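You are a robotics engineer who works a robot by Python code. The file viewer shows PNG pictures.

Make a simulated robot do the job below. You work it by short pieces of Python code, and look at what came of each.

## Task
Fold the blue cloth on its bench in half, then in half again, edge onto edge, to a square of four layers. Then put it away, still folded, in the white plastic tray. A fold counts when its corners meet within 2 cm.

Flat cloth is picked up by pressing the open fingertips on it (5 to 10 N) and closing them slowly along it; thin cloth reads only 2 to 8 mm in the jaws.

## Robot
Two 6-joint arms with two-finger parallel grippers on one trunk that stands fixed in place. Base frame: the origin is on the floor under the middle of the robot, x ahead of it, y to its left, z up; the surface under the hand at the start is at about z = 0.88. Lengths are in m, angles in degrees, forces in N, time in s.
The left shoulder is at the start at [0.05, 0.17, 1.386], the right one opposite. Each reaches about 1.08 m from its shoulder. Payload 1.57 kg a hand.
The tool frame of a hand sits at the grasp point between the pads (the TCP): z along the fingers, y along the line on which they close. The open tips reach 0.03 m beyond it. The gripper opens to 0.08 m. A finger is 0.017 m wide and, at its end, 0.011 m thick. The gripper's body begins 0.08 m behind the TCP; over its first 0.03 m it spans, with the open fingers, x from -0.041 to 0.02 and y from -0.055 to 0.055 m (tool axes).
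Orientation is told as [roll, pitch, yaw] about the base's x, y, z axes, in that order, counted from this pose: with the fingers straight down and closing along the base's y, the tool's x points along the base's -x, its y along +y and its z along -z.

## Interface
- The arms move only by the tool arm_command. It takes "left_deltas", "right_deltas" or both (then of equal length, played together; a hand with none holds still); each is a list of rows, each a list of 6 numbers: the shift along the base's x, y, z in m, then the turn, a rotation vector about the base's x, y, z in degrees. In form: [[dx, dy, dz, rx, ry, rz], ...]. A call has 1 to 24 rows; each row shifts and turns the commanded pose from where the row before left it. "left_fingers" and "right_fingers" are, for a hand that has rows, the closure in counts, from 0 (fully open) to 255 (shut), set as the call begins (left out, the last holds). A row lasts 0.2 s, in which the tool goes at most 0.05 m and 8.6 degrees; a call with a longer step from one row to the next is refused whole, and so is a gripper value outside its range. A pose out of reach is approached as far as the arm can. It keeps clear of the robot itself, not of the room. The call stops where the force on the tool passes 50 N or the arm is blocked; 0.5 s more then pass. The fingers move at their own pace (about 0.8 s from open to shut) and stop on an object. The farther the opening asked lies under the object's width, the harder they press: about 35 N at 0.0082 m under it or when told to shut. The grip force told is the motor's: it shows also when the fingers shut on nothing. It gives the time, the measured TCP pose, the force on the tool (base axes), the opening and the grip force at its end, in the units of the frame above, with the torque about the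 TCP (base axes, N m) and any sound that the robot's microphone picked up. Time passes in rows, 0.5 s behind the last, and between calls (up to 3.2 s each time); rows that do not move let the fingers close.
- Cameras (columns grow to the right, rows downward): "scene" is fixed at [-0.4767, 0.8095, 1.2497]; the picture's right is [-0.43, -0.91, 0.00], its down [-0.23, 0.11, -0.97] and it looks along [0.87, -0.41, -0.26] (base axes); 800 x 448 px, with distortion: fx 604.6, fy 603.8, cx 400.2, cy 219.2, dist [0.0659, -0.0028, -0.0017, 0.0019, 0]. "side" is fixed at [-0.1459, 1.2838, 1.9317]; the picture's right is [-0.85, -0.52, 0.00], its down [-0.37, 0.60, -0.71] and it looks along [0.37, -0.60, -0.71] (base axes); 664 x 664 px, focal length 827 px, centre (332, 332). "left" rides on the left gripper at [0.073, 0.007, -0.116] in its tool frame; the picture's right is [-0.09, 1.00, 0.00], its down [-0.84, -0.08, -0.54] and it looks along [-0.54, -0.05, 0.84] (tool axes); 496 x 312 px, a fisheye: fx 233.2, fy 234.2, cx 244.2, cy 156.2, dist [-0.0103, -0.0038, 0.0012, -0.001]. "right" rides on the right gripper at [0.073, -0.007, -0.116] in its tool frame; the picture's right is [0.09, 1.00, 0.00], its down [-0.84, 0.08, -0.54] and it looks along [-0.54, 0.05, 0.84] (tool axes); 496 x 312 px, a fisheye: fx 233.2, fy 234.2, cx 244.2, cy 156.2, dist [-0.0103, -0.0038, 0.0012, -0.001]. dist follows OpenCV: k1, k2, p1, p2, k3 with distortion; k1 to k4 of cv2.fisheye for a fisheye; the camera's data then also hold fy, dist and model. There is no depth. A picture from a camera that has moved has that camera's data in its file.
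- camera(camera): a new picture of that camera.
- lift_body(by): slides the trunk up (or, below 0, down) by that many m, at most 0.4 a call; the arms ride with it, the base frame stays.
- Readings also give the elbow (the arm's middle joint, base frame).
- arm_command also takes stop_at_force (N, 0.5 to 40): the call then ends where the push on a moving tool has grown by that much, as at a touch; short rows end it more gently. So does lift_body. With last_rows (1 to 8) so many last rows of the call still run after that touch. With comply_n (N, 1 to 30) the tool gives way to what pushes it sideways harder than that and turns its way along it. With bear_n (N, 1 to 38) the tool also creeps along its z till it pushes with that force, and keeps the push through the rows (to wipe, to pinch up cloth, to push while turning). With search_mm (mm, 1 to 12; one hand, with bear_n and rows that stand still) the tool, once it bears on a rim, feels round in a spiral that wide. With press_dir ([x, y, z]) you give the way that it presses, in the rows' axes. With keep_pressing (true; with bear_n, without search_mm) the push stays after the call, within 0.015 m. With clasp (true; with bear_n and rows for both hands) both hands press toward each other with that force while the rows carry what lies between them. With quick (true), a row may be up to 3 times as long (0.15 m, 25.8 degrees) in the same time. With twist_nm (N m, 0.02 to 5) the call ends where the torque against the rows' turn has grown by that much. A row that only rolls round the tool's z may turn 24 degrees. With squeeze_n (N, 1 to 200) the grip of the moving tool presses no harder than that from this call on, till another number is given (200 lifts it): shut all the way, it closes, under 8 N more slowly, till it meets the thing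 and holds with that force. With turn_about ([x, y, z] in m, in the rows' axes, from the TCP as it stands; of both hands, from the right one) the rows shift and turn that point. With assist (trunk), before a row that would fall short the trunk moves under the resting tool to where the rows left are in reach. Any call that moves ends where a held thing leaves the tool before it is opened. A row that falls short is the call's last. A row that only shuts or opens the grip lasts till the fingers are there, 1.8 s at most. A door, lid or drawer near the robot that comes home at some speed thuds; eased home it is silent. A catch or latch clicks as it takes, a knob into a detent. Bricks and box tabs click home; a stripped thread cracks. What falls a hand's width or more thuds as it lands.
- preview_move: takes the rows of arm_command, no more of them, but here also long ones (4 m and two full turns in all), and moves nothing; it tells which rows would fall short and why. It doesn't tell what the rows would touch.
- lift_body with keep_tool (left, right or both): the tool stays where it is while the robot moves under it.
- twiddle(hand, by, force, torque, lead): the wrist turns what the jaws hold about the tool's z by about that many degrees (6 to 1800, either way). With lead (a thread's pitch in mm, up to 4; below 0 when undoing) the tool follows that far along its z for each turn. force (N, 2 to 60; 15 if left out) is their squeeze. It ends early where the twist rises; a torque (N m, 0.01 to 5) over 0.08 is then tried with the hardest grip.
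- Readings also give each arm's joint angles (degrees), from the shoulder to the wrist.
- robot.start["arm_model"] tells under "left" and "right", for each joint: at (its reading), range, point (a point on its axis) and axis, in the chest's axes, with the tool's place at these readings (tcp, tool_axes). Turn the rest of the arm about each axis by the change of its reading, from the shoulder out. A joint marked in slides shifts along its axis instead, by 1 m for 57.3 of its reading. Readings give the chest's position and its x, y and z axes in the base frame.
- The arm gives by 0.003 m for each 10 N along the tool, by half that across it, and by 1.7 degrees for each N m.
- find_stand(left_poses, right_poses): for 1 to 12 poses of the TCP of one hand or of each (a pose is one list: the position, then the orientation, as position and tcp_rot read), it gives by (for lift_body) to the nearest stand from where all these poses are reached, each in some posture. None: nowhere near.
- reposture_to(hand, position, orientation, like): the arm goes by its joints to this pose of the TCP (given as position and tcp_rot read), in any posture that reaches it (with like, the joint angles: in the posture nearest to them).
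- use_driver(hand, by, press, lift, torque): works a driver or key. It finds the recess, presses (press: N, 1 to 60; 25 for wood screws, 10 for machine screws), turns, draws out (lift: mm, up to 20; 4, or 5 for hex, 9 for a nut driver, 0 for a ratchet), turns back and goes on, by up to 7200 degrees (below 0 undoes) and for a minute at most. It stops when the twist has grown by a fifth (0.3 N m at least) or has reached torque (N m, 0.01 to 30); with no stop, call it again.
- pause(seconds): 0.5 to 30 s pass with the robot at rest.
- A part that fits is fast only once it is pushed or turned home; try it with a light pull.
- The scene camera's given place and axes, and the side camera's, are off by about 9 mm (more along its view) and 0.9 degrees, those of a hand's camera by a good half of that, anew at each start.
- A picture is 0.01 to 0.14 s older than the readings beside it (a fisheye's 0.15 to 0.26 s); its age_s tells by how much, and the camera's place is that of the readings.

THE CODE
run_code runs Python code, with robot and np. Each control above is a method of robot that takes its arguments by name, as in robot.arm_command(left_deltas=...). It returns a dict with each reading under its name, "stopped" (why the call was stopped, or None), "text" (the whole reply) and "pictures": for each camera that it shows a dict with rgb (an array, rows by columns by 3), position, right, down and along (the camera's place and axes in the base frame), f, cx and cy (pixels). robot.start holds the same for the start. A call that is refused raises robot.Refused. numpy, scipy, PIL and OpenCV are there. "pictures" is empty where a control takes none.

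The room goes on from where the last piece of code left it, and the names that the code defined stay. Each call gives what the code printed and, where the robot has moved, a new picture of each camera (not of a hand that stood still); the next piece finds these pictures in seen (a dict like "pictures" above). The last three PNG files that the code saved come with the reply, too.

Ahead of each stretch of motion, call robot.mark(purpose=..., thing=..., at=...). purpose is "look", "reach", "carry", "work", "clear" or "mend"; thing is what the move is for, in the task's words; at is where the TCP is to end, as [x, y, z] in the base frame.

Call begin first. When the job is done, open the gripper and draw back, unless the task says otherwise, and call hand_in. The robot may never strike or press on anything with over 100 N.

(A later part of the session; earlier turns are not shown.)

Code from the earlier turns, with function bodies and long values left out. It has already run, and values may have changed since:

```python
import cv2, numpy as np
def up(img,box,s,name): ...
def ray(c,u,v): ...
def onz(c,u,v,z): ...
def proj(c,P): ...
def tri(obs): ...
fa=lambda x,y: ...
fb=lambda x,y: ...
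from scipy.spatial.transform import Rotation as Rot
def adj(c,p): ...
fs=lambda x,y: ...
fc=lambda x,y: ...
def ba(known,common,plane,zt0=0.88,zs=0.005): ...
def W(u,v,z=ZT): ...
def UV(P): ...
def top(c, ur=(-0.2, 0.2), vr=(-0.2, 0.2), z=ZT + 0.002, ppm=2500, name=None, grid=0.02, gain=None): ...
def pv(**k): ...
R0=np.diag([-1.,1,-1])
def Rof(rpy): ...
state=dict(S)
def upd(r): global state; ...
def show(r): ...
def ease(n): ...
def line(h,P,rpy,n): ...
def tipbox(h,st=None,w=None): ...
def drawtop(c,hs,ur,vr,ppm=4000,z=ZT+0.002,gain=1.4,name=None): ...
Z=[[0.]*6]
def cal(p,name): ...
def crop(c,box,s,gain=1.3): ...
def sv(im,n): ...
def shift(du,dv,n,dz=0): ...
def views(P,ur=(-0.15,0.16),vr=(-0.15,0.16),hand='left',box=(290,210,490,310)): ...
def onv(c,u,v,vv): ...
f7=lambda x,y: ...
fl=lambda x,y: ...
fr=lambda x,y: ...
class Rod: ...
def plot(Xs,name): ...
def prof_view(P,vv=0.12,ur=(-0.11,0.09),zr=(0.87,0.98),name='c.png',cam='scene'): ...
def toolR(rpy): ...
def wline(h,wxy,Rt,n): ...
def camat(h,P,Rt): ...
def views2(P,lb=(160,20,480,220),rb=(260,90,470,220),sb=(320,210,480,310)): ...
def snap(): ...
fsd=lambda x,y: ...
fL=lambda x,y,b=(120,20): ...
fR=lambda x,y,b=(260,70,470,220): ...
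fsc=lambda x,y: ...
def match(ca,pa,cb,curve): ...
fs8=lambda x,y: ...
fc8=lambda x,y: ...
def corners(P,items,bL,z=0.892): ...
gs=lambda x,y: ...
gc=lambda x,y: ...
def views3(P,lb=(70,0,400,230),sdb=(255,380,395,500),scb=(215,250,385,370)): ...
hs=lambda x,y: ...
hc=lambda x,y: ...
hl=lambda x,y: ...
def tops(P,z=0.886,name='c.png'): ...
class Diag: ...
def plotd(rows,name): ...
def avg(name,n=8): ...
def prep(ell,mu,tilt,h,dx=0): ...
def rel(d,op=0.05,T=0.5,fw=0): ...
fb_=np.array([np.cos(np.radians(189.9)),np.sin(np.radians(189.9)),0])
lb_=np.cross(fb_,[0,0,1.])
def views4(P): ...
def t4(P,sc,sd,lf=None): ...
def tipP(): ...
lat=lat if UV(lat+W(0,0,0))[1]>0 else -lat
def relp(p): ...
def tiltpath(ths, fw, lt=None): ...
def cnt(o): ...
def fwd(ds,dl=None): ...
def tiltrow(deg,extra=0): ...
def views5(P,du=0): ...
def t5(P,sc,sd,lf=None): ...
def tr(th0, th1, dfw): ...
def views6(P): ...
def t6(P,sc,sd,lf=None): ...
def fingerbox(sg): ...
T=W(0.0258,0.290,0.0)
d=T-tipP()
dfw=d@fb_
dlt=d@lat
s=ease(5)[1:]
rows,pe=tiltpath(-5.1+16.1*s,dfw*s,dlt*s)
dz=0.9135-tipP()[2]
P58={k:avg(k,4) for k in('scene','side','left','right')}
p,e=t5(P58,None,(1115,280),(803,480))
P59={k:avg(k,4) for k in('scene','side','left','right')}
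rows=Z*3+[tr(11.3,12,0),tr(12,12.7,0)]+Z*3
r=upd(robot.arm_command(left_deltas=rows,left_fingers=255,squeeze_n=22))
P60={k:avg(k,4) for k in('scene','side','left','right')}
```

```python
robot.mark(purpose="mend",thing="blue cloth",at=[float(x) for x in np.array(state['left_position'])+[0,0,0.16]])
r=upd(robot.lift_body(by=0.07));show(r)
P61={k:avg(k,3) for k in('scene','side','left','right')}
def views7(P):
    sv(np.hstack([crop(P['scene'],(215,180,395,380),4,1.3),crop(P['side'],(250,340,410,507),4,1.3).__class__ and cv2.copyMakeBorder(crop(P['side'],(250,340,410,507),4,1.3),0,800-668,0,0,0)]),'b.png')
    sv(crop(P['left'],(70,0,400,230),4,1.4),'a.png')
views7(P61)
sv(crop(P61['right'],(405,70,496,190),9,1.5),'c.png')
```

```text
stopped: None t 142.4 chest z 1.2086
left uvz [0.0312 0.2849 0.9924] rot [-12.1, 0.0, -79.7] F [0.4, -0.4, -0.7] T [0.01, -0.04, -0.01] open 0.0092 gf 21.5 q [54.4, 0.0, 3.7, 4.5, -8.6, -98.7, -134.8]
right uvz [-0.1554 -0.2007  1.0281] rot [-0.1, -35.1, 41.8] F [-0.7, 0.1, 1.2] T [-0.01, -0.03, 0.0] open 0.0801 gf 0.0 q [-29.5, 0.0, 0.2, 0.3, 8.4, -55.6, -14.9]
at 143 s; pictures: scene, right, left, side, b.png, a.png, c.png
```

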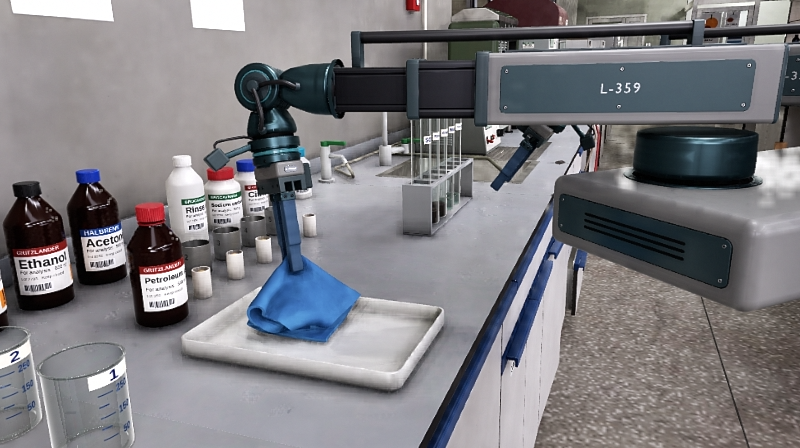

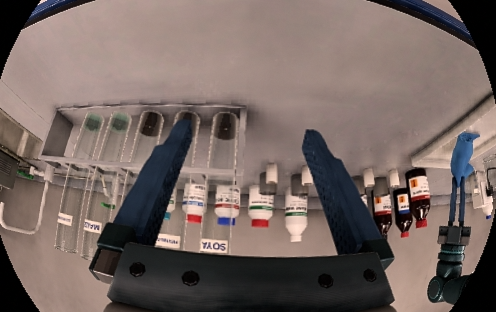

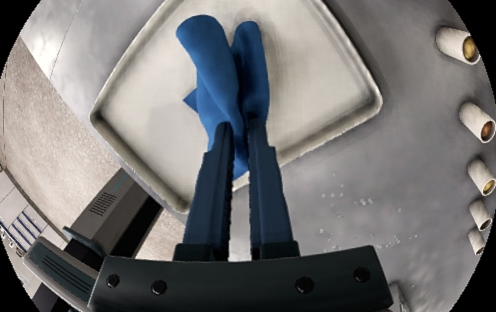

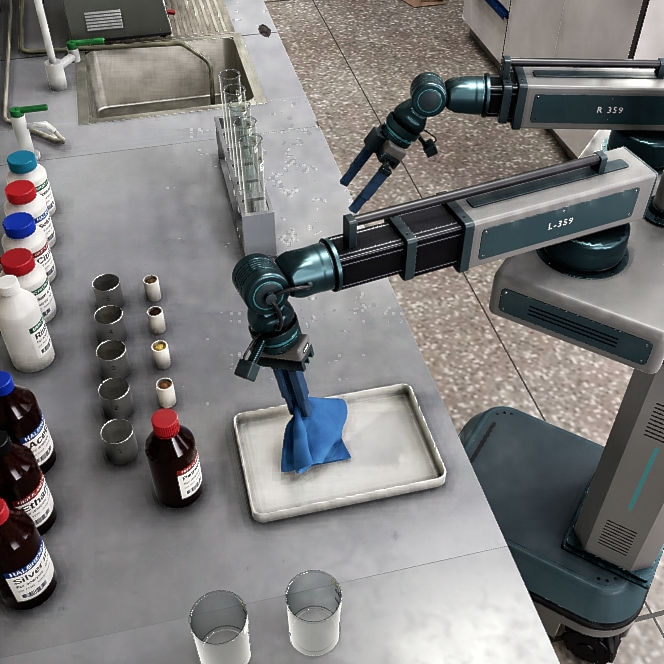

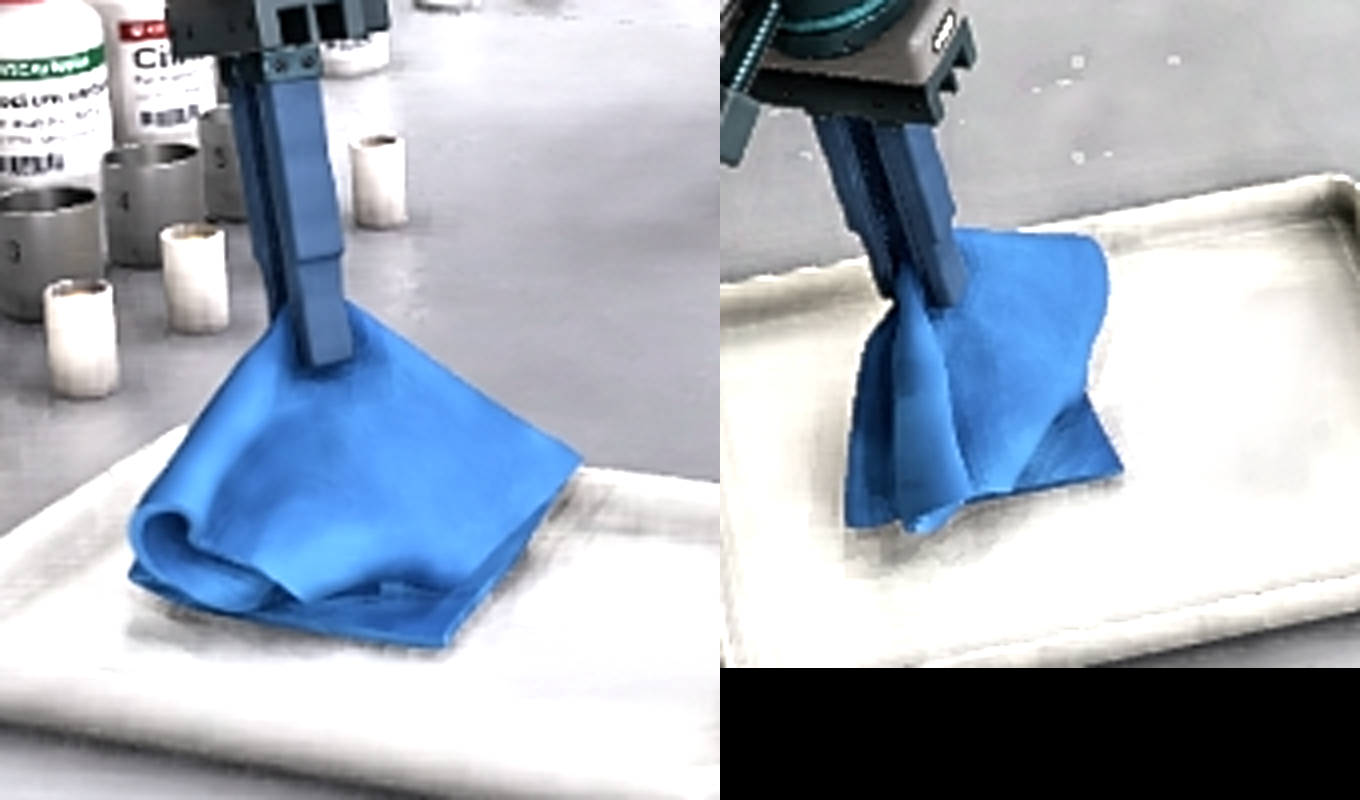

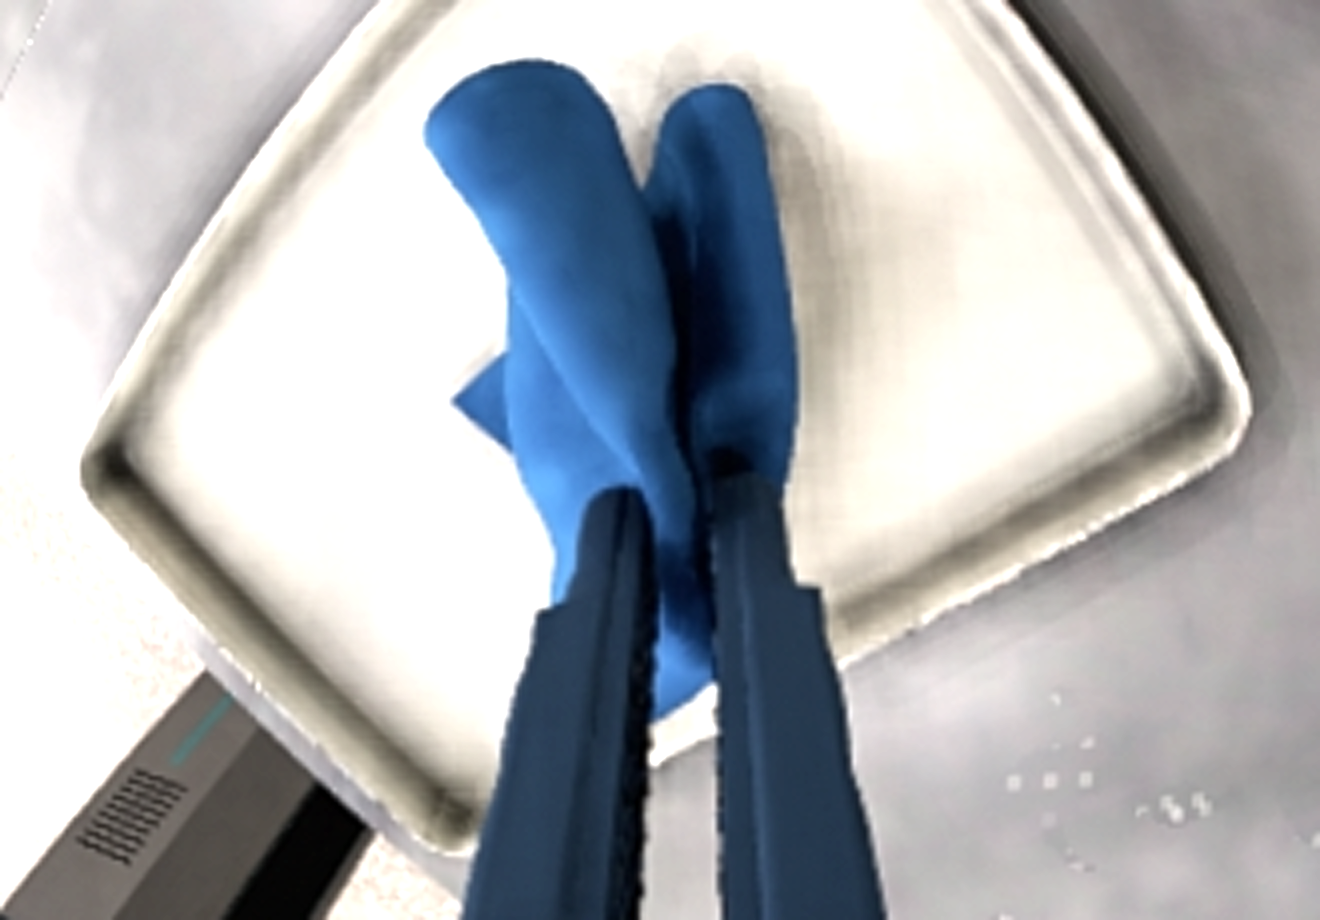

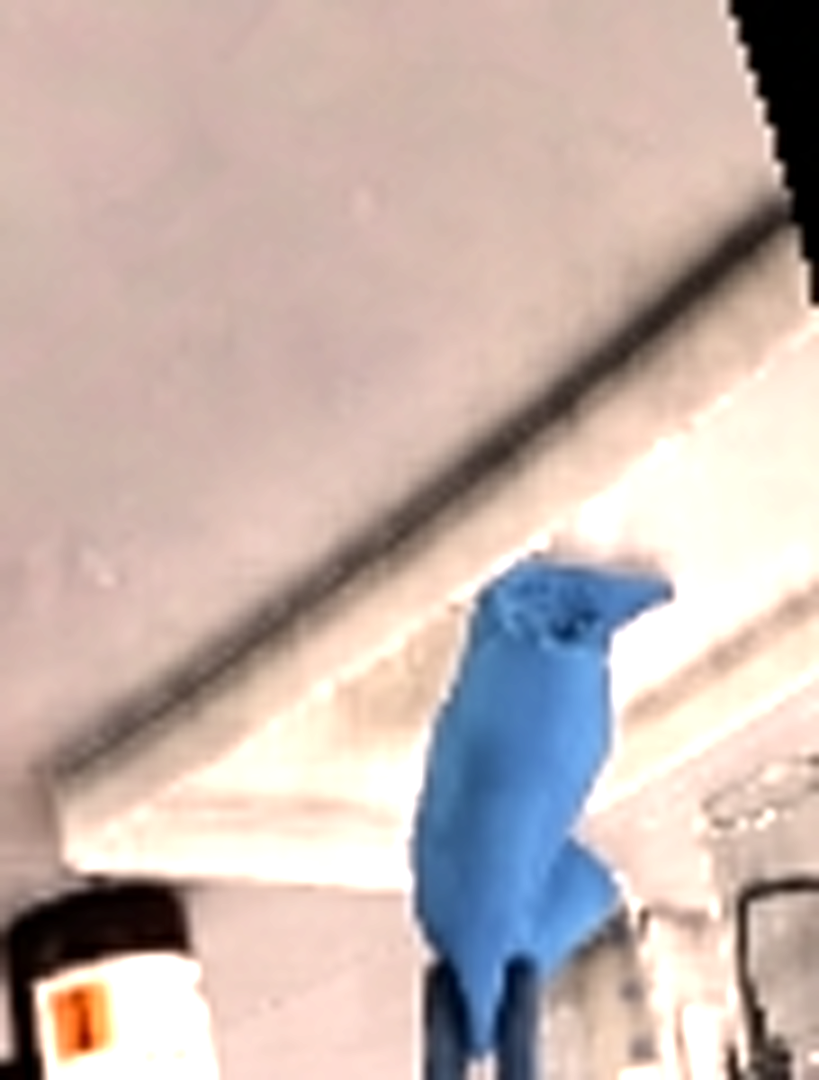

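```python
r=upd(robot.lift_body(by=0.09));show(r)
P62={k:avg(k,3) for k in('scene','side','left','right')}
def views8(P):
    sv(np.hstack([crop(P['scene'],(215,180,415,380),5,1.3),crop(P['side'],(250,340,410,507),6,1.3)[:1000]]),'b.png')
    sv(crop(P['left'],(70,0,400,230),4,1.4),'a.png')
    sv(crop(P['right'],(405,40,496,190),7,1.5),'c.png')
def t8(P,sc,sd,lf=None):
    obs=[]
    if sc: obs.append((cal(P,'scene'),215+sc[0]/5,180+sc[1]/5))
    if sd: obs.append((cal(P,'side'),250+(sd[0]-1000)/6,340+sd[1]/6))
    if lf: obs.append((P['left'],70+lf[0]/4,lf[1]/4))
    return tri(obs)
views8(P62)
```

```text
stopped: None t 144.3 chest z 1.2982
left uvz [0.0321 0.2858 1.082 ] rot [-12.5, 0.0, -79.7] F [0.1, 0.4, 0.0] T [0.0, -0.07, -0.02] open 0.0092 gf 21.6 q [54.4, 0.0, 3.7, 4.6, -8.8, -98.9, -134.8]
right uvz [-0.1549 -0.2005  1.1186] rot [-0.1, -35.2, 41.8] F [0.4, -0.8, -0.2] T [0.04, -0.01, -0.02] open 0.0801 gf 0.0 q [-29.5, 0.0, 0.2, 0.3, 8.5, -55.6, -14.8]
at 145 s; pictures: scene, right, left, side, b.png, a.png, c.png
```

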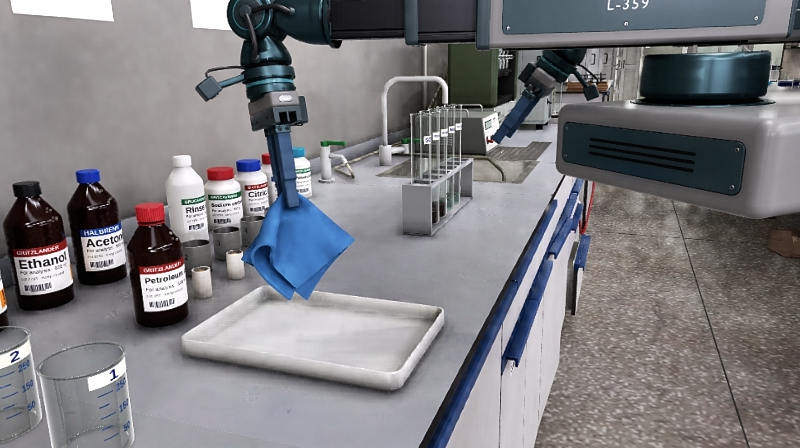

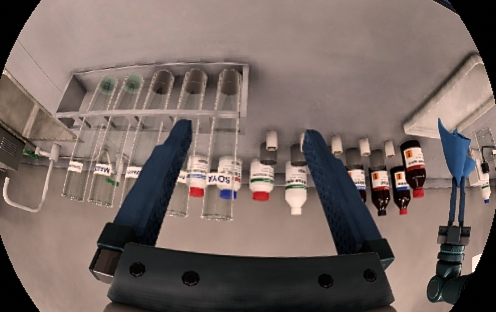

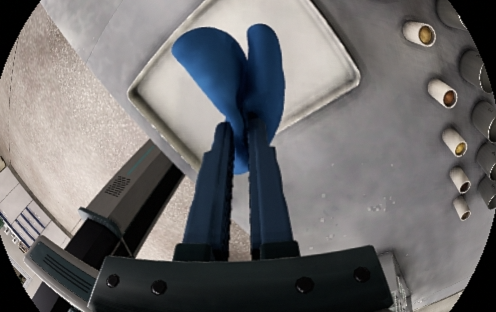

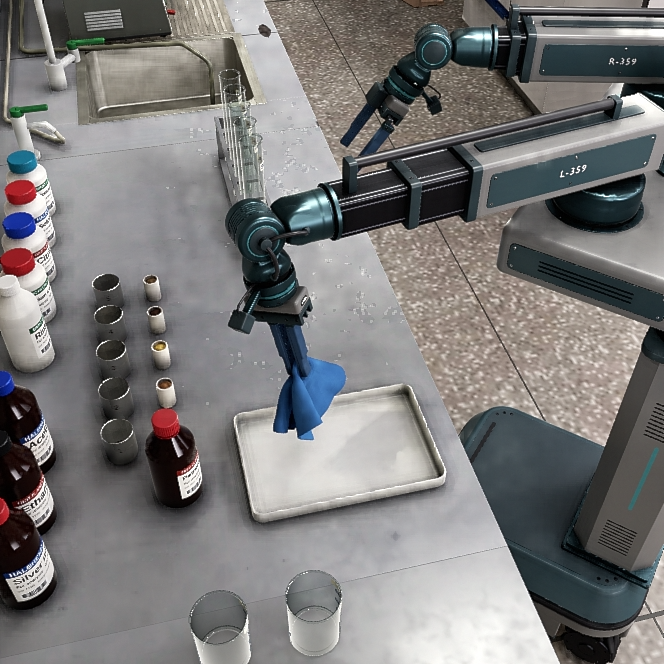

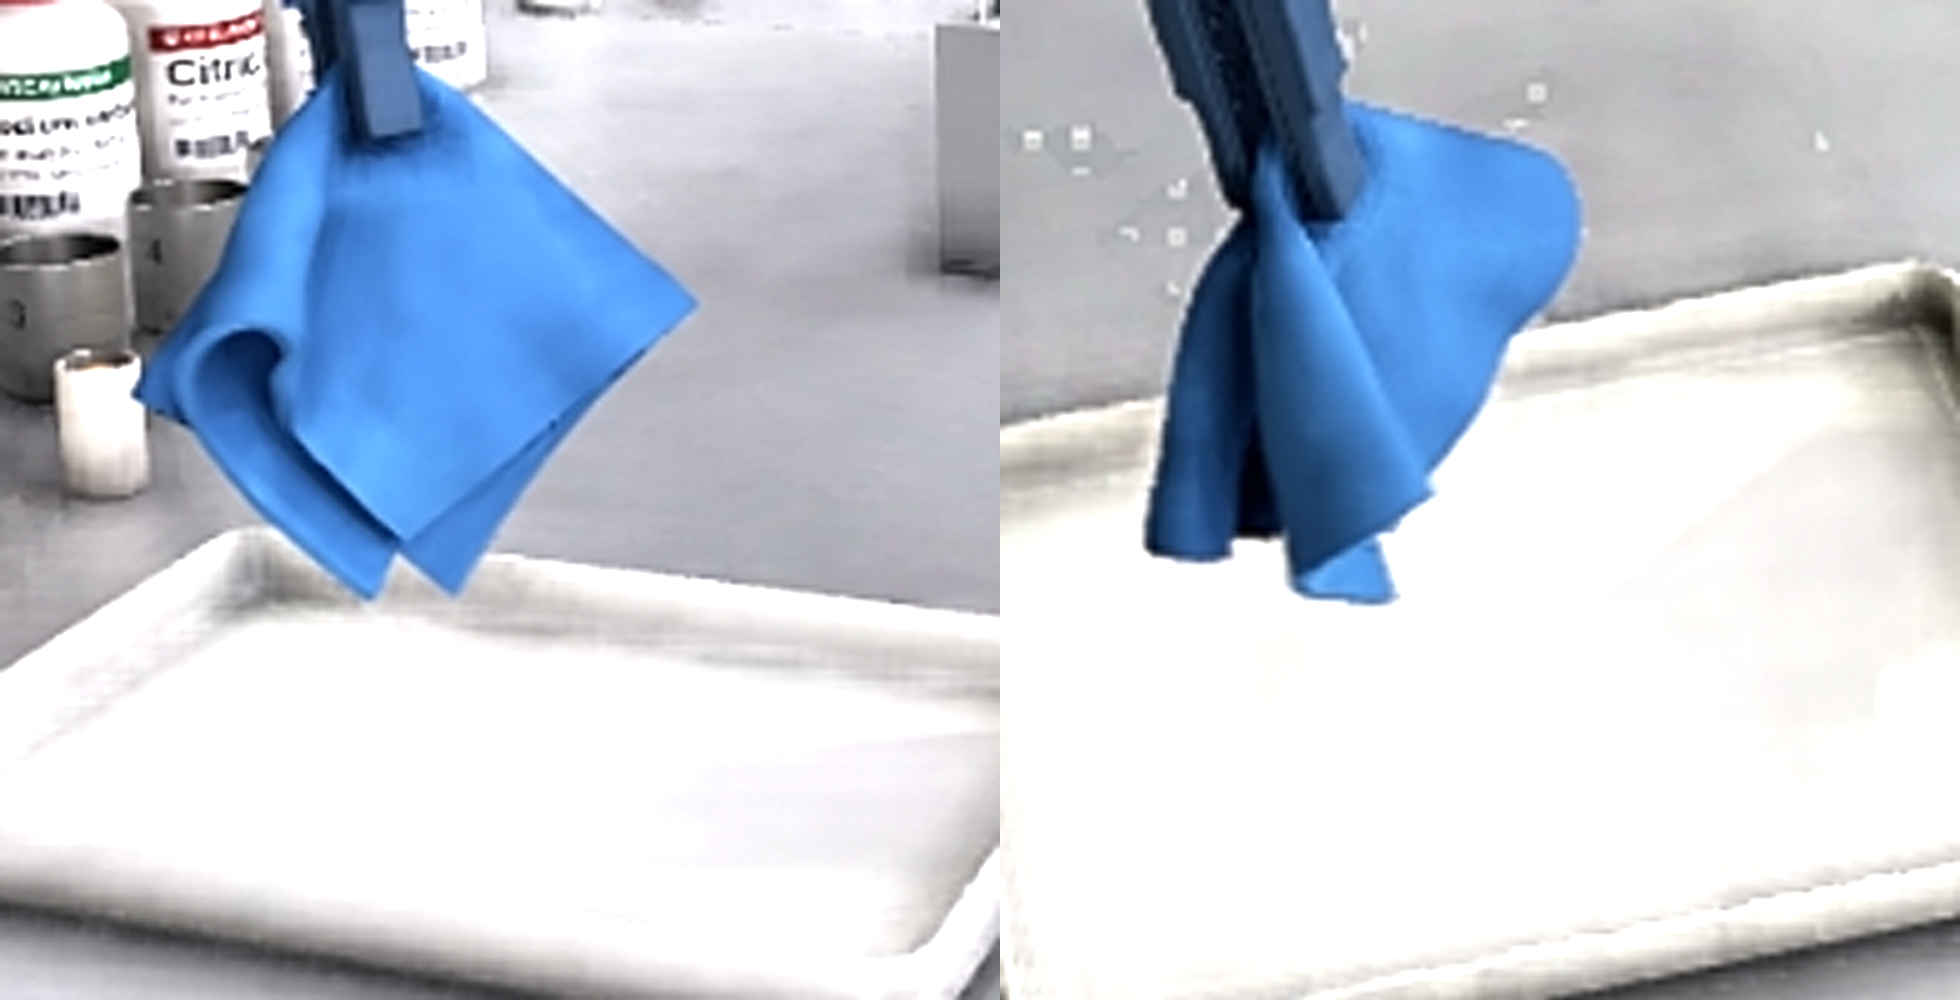

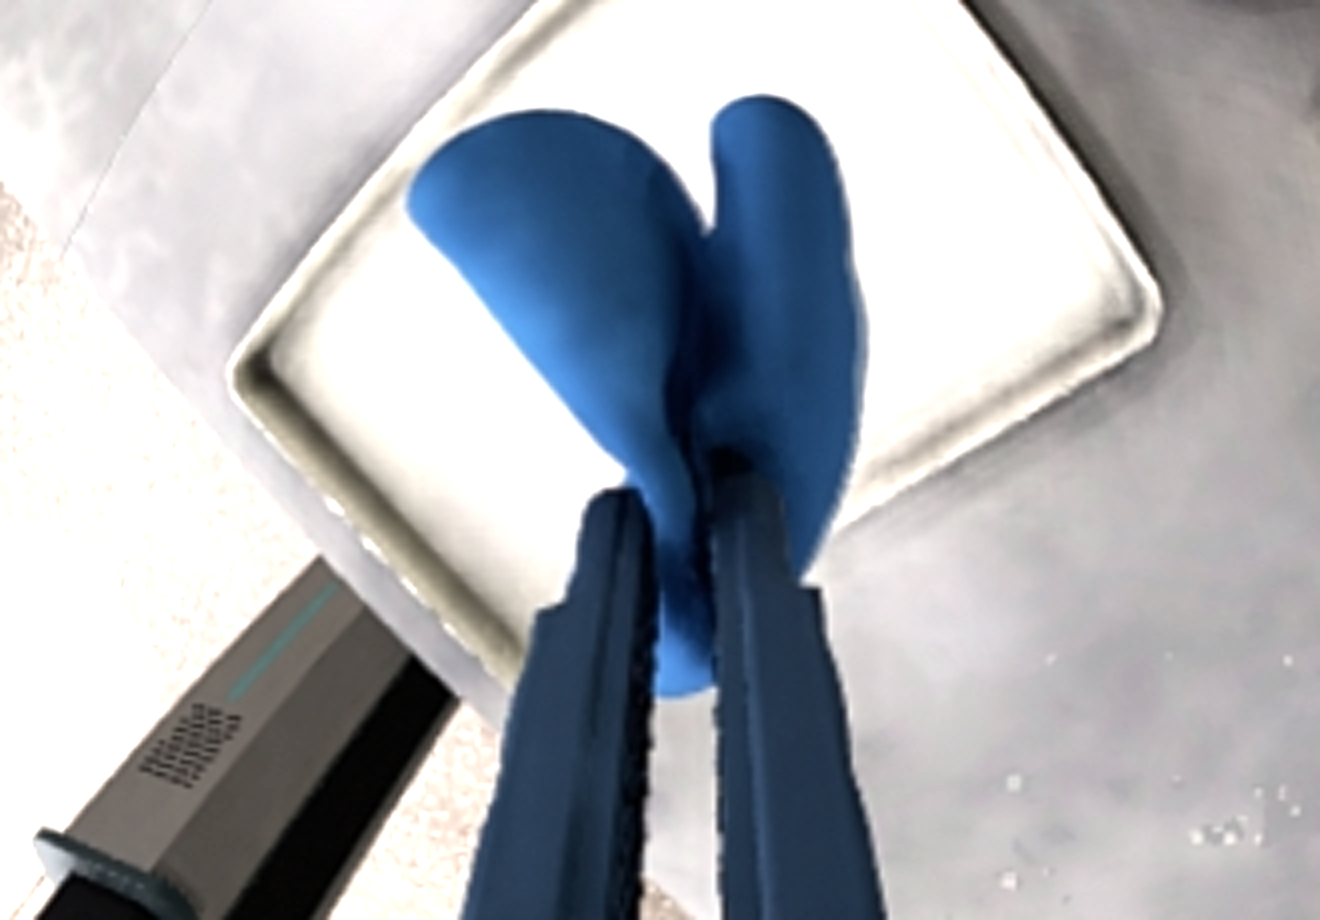

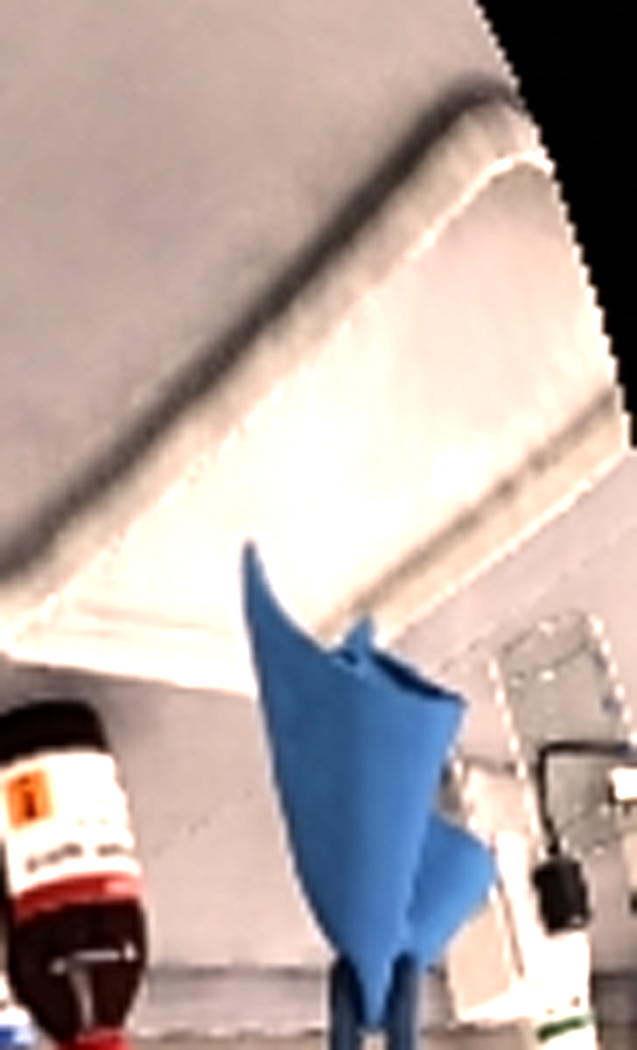

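```python
A62={k:avg(k,10) for k in('scene','side','left','right')}
sv(crop(A62['scene'],(235,185,365,310),9,1.3),'a.png')
sv(crop(A62['side'],(262,350,357,448),11,1.3),'b.png')
sv(crop(A62['right'],(425,105,490,200),12,1.5),'c.png')
print('tips',UV(tipP()))
```

```text
tips [0.0266 0.2891 1.0527]
at 146 s; pictures: a.png, b.png, c.png
```

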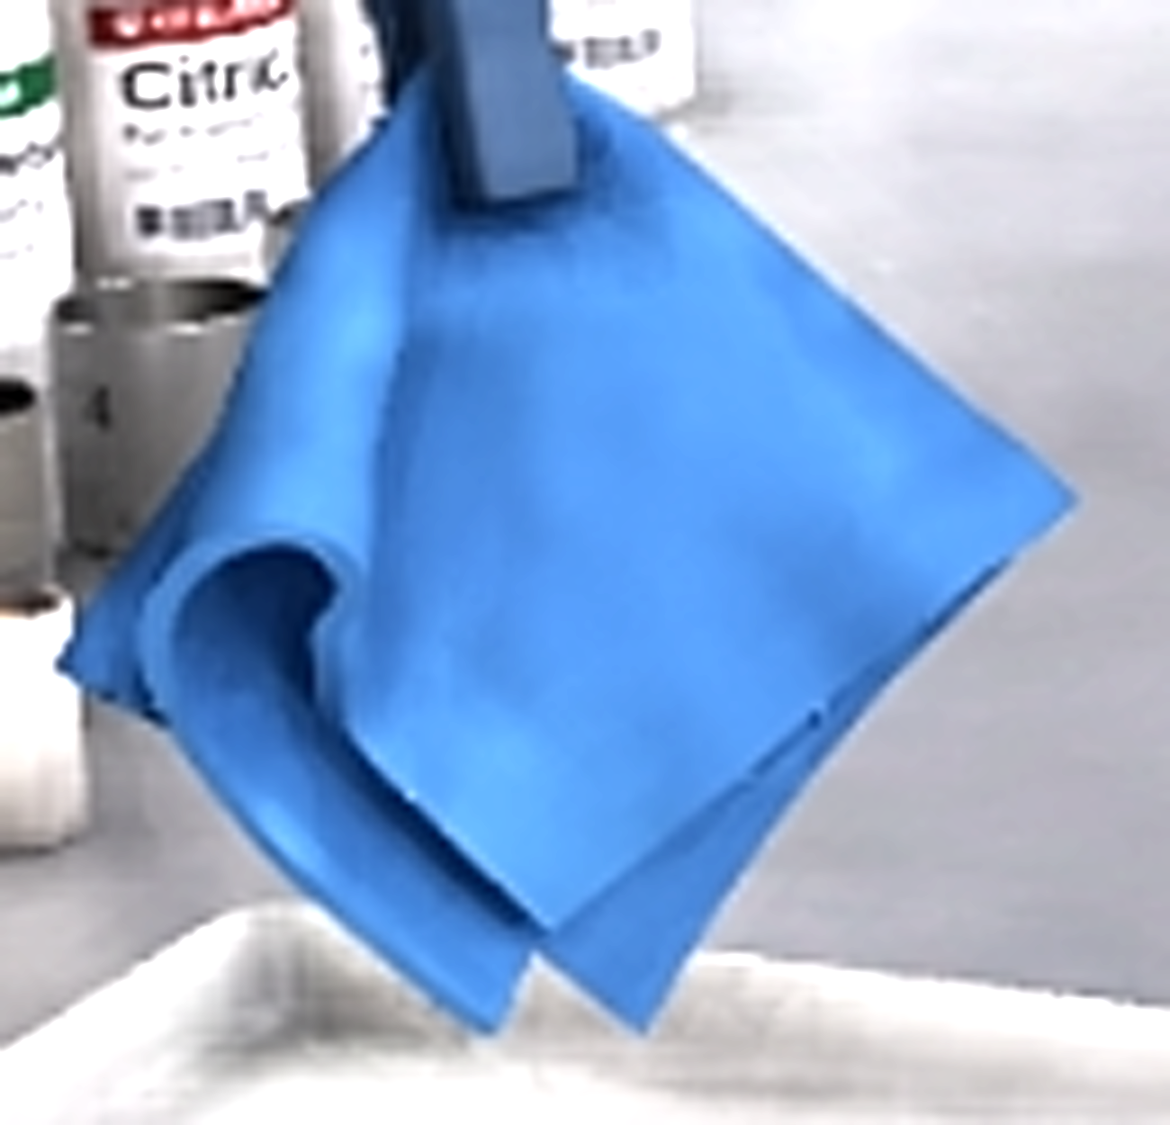

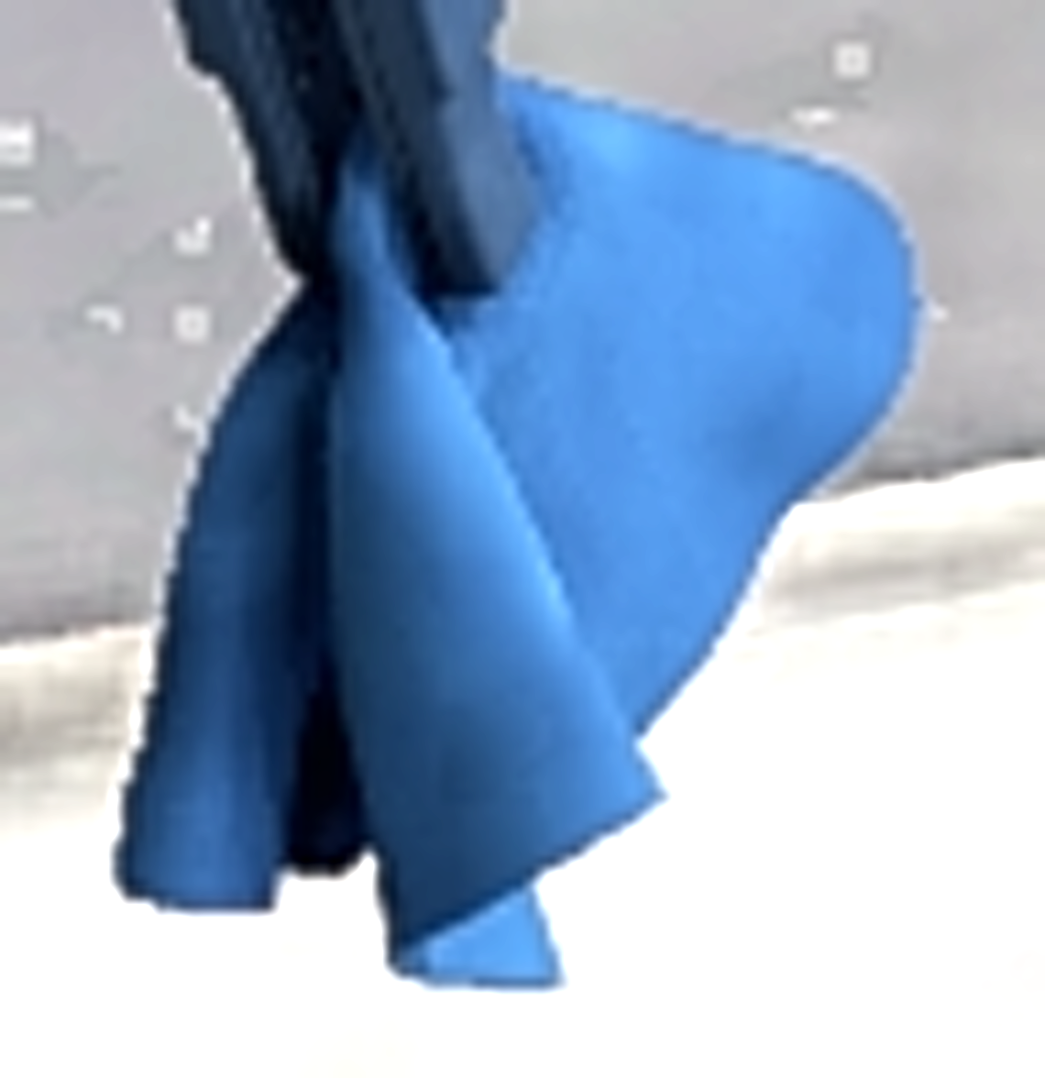

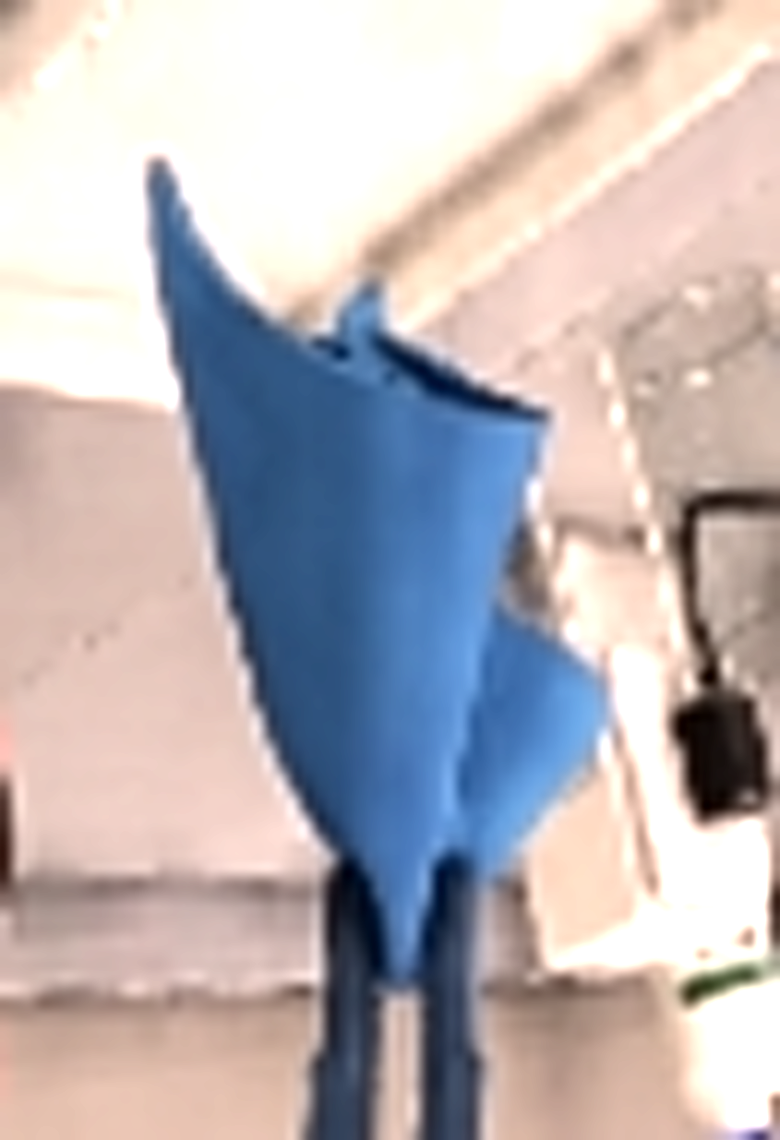

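```python
sc=lambda x,y:(cal(A62,'scene'),235+x/9,185+y/9)
sd=lambda x,y:(cal(A62,'side'),262+x/11,350+y/11)
rt=lambda x,y:(A62['right'],425+x/12,105+y/12)
# check of the right camera against the known fingertips
print('tips in right cam',(proj(A62['right'],tipP())[0]-[425,105])*12)
for nm,obs in [('c1',[sc(645,1037),rt(157,157)]),('c3',[sc(490,1037),sd(563,985)]),('c3r',[sc(490,1037),sd(563,985),rt(372,280)]),('2nd fold end',[sc(1078,497),sd(915,260)]),('top loop',[sc(355,590),sd(665,797)]),('bottom loop',[sc(58,665),sd(120,885)])]:
    p,e=tri(obs);print(nm,UV(p),relp(p),e)
# rays of c4 and c1 from the scene camera, at several forward offsets
for nm,px in(('c4',(550,932)),('c1',(645,1037)),('c3',(490,1037))):
    o,d=ray(*sc(*px))
    for x in(-0.03,-0.015,0,0.015,0.03):
        t=(x-(o-tipP())@fb_)/(d@fb_);p=o+d*t
        print(nm,relp(p),'side px',np.round((proj(cal(A62,'side'),p)[0]-[262,350])*11),'right px',np.round((proj(A62['right'],p)[0]-[425,105])*12))
```

```text
tips in right cam [377.5536 861.0217]
c1 [0.0216 0.2662 0.9092] [-0.0077 -0.0221 -0.1435] [0.0009, 0.0009]
c3 [0.0111 0.3225 0.9324] [ 0.0306  0.0204 -0.1203] [0.0006, 0.0006]
c3r [0.0109 0.3233 0.9332] [ 0.0312  0.021  -0.1195] [0.0009, 0.0007, 0.0004]
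2nd fold end [-0.0521  0.2553  1.0027] [ 0.0494 -0.0699 -0.0501] [0.0032, 0.0032]
top loop [0.0031 0.3595 1.0154] [ 0.0568  0.0477 -0.0374] [0.001, 0.001]
bottom loop [0.0726 0.3392 0.9884] [-0.0131  0.0668 -0.0643] [0.0, 0.0]
c4 [-0.03   -0.0173 -0.1321] side px [274. 725.] right px [ 86. 247.]
c4 [-0.015  -0.0105 -0.1258] side px [349. 761.] right px [161. 264.]
c4 [ 0.     -0.0037 -0.1194] side px [426. 797.] right px [235. 282.]
c4 [ 0.015   0.0032 -0.113 ] side px [505. 834.] right px [308. 300.]
c4 [ 0.03    0.01   -0.1066] side px [585. 871.] right px [380. 318.]
c1 [-0.03   -0.0333 -0.1546] side px [322. 746.] right px [ 41. 118.]
c1 [-0.015  -0.0262 -0.1477] side px [395. 781.] right px [119. 138.]
c1 [-0.     -0.019  -0.1409] side px [471. 816.] right px [195. 158.]
c1 [ 0.015  -0.0119 -0.1341] side px [547. 852.] right px [270. 178.]
c1 [ 0.03   -0.0047 -0.1273] side px [625. 888.] right px [344. 199.]
c3 [-0.03   -0.0058 -0.1477] side px [245. 852.] right px [ 75. 201.]
c3 [-0.015   0.0008 -0.141 ] side px [321. 886.] right px [149. 219.]
c3 [ 0.      0.0074 -0.1343] side px [398. 920.] right px [222. 237.]
c3 [ 0.015   0.014  -0.1276] side px [476. 956.] right px [294. 255.]
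c3 [ 0.03    0.0207 -0.1209] side px [557. 992.] right px [364. 273.]
at 146 s; pictures: none, as the robot has not moved
```

```python
def setdir(ang_uv):
    global fb_,lat,lb_
    a=np.radians(ang_uv+41.4);fb_=np.array([np.cos(a),np.sin(a),0]);lb_=np.cross(fb_,[0,0,1.]);lat=lb_.copy()
old=(fb_.copy(),lat.copy(),lb_.copy());print(old)
Rcur=Rof(state['left_tcp_rot'])
Rt=Rot.from_rotvec([0,0,np.radians(17.4)])*Rcur
zt=(Rt.as_matrix()@R0)[:,2]
tipT=W(-0.094,0.378,0)
rows,pts=wline('left',(tipT-0.25*zt)[:2],Rt,9)
robot.mark(purpose="mend",thing="blue cloth",at=[float(x) for x in pts[-1]])
r=upd(robot.arm_command(left_deltas=rows+Z*2));show(r)
setdir(144);print(fb_,lat)
r=upd(robot.lift_body(by=-0.026));show(r);print('tips',UV(tipP()))
P63={k:avg(k,5) for k in('scene','side','left','right')}
def views9(P):
    sv(np.hstack([crop(P['scene'],(255,210,425,390),6,1.3),crop(P['side'],(290,370,435,505),8,1.3)]),'b.png')
    sv(crop(P['left'],(70,0,400,230),4,1.4),'a.png')
    sv(crop(P['right'],(420,40,496,190),7,1.5),'c.png')
def t9(P,sc=None,sd=None,lf=None,rt=None):
    obs=[]
    if sc: obs.append((cal(P,'scene'),255+sc[0]/6,210+sc[1]/6))
    if sd: obs.append((cal(P,'side'),290+(sd[0]-1020)/8,370+sd[1]/8))
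    if lf: obs.append((P['left'],70+lf[0]/4,lf[1]/4))
    if rt: obs.append((P['right'],420+rt[0]/7,40+rt[1]/7))
    return tri(obs)
views9(P63)
```

```text
(array([-0.9851, -0.1719,  0.    ]), array([-0.1719,  0.9851, -0.    ]), array([-0.1719,  0.9851,  0.    ]))
stopped: None t 147.9 chest z 1.2982
left uvz [-0.0876  0.3752  1.0842] rot [-12.7, -0.3, -62.4] F [0.5, 0.5, -0.6] T [-0.02, -0.04, -0.11] open 0.0091 gf 21.5 q [69.8, 0.0, 1.8, 2.6, -8.4, -99.5, -132.9]
right uvz [-0.1552 -0.2004  1.1191] rot [-0.1, -35.1, 41.8] F [0.1, -1.1, -0.4] T [0.0, -0.02, -0.03] open 0.0801 gf 0.0 q [-29.5, 0.0, 0.2, 0.3, 8.4, -55.6, -14.8]
[-0.9956 -0.0941  0.    ] [-0.0941  0.9956  0.    ]
stopped: None t 148.9 chest z 1.2738
left uvz [-0.0877  0.3749  1.0571] rot [-12.9, -0.2, -62.3] F [1.0, 0.1, 0.5] T [-0.05, -0.04, -0.13] open 0.0091 gf 20.6 q [69.8, 0.0, 1.8, 2.6, -8.4, -99.5, -132.9]
right uvz [-0.1559 -0.2008  1.0928] rot [-0.1, -35.2, 41.8] F [0.2, 0.1, 0.1] T [-0.01, 0.02, 0.02] open 0.0801 gf 0.1 q [-29.6, 0.0, 0.2, 0.3, 8.4, -55.6, -14.8]
tips [-0.0942  0.3764  1.0279]
at 150 s; pictures: scene, right, left, side, a.png, c.png
```

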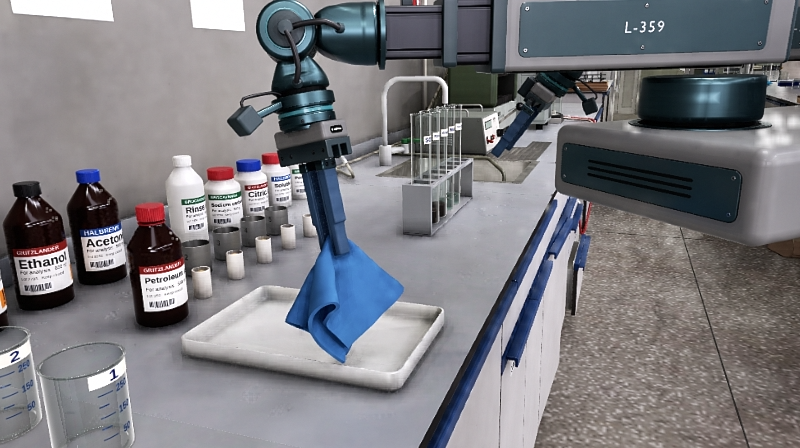

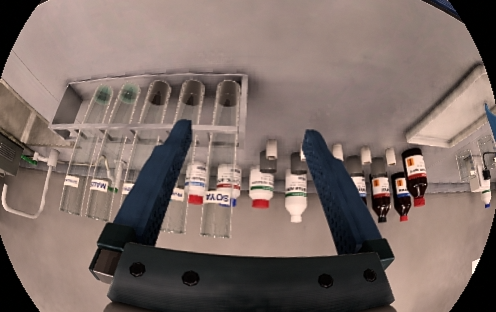

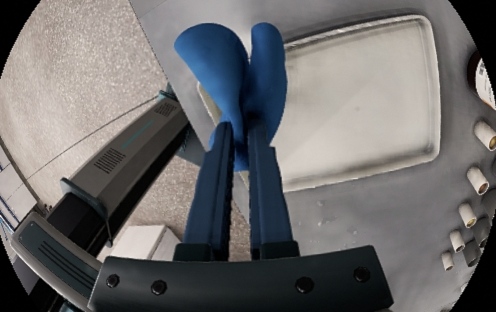

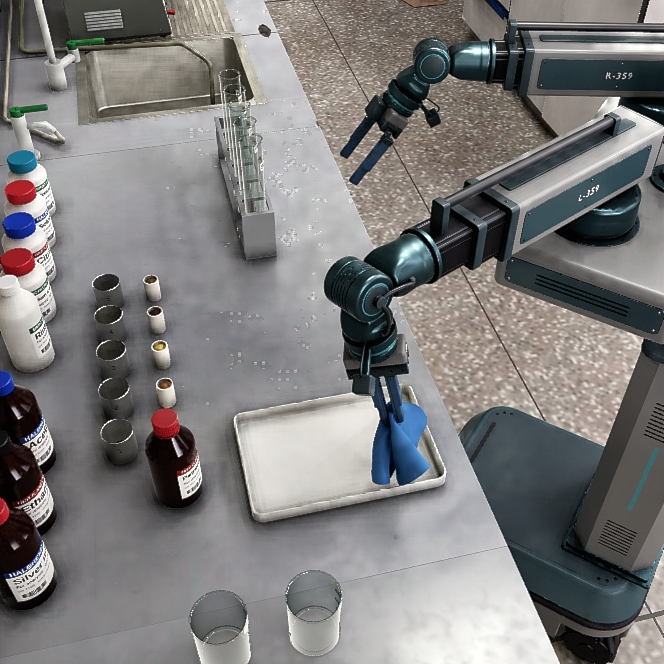

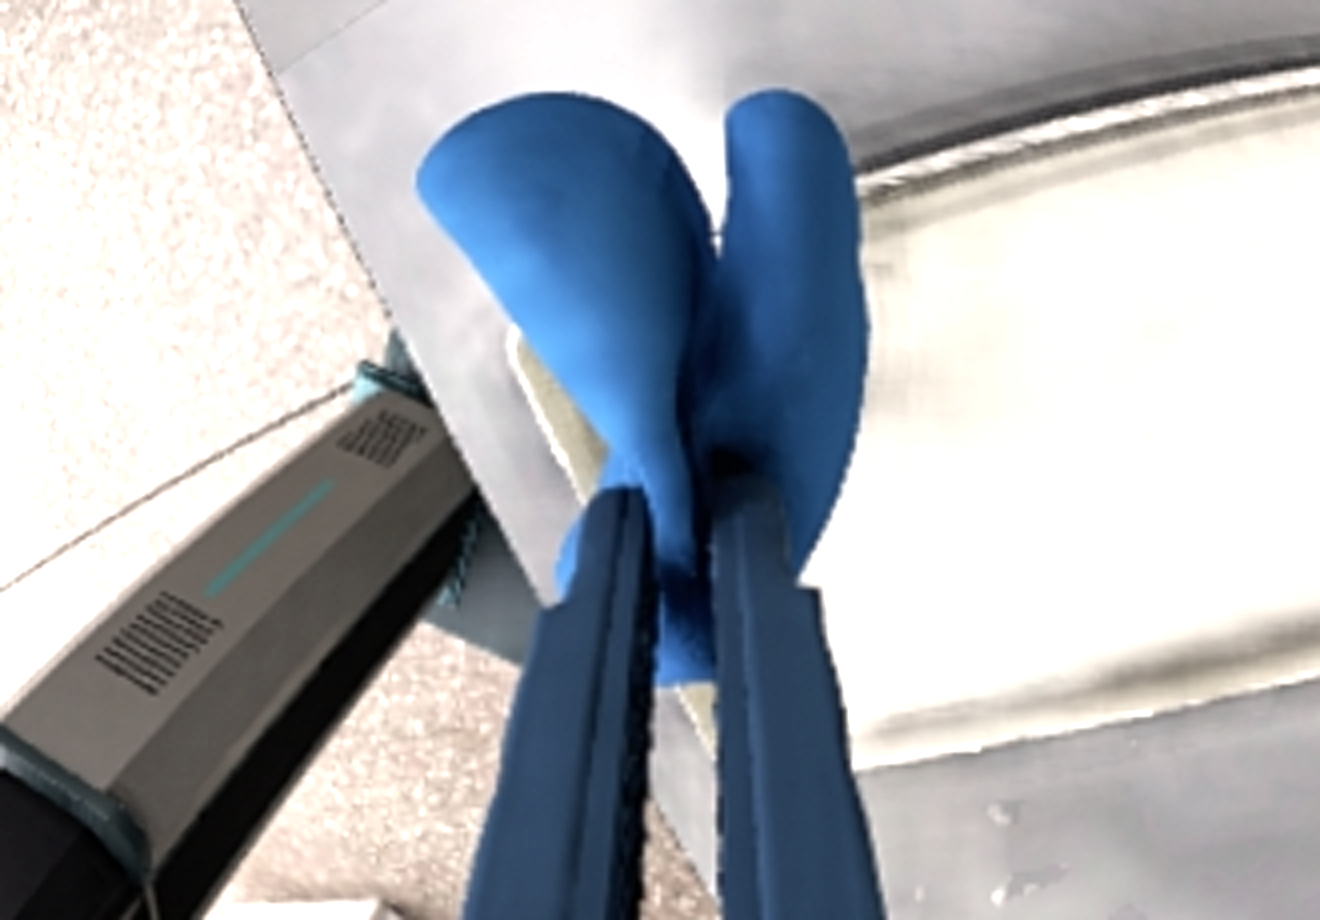

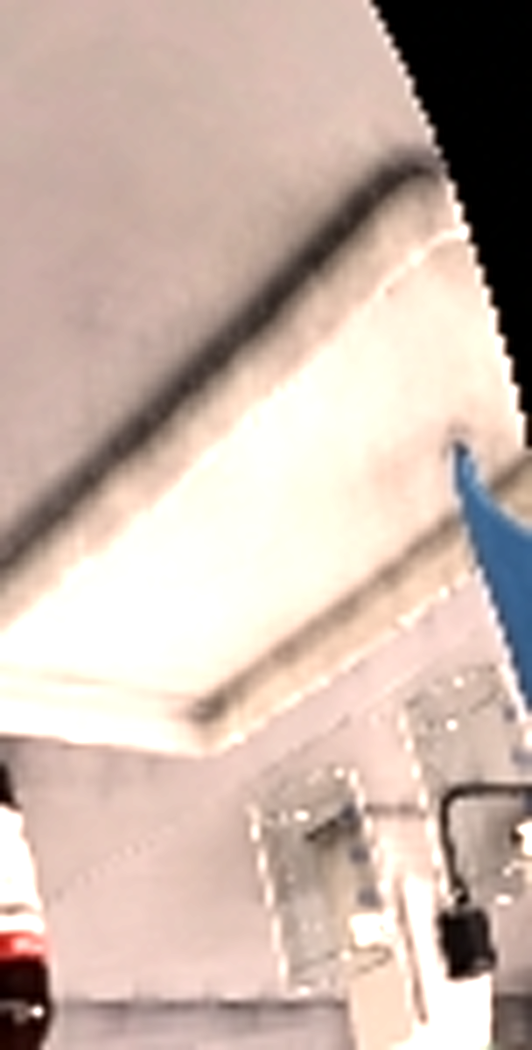

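```python
def views9(P):
    sv(np.hstack([crop(P['scene'],(255,230,425,385),5,1.3),crop(P['side'],(300,375,455,504),6,1.3)[:774].repeat(1,0)]) if False else np.hstack([crop(P['scene'],(255,235,425,385),6,1.3),crop(P['side'],(300,365,450,515),6,1.3)]),'b.png')
    sv(crop(P['left'],(70,0,400,230),3,1.4),'a.png')
    sv(crop(P['right'],(430,60,496,190),7,1.5),'c.png')
def t9(P,sc=None,sd=None,lf=None,rt=None):
    obs=[]
    if sc: obs.append((cal(P,'scene'),255+sc[0]/6,235+sc[1]/6))
    if sd: obs.append((cal(P,'side'),300+(sd[0]-1020)/6,365+sd[1]/6))
    if lf: obs.append((P['left'],70+lf[0]/3,lf[1]/3))
    if rt: obs.append((P['right'],430+rt[0]/7,60+rt[1]/7))
    return tri(obs)
sv(np.hstack([crop(P63['scene'],(255,235,425,385),6,1.3),crop(P63['side'],(300,365,450,515),6,1.3)]),'b.png')
```

```text
at 150 s; pictures: b.png
```

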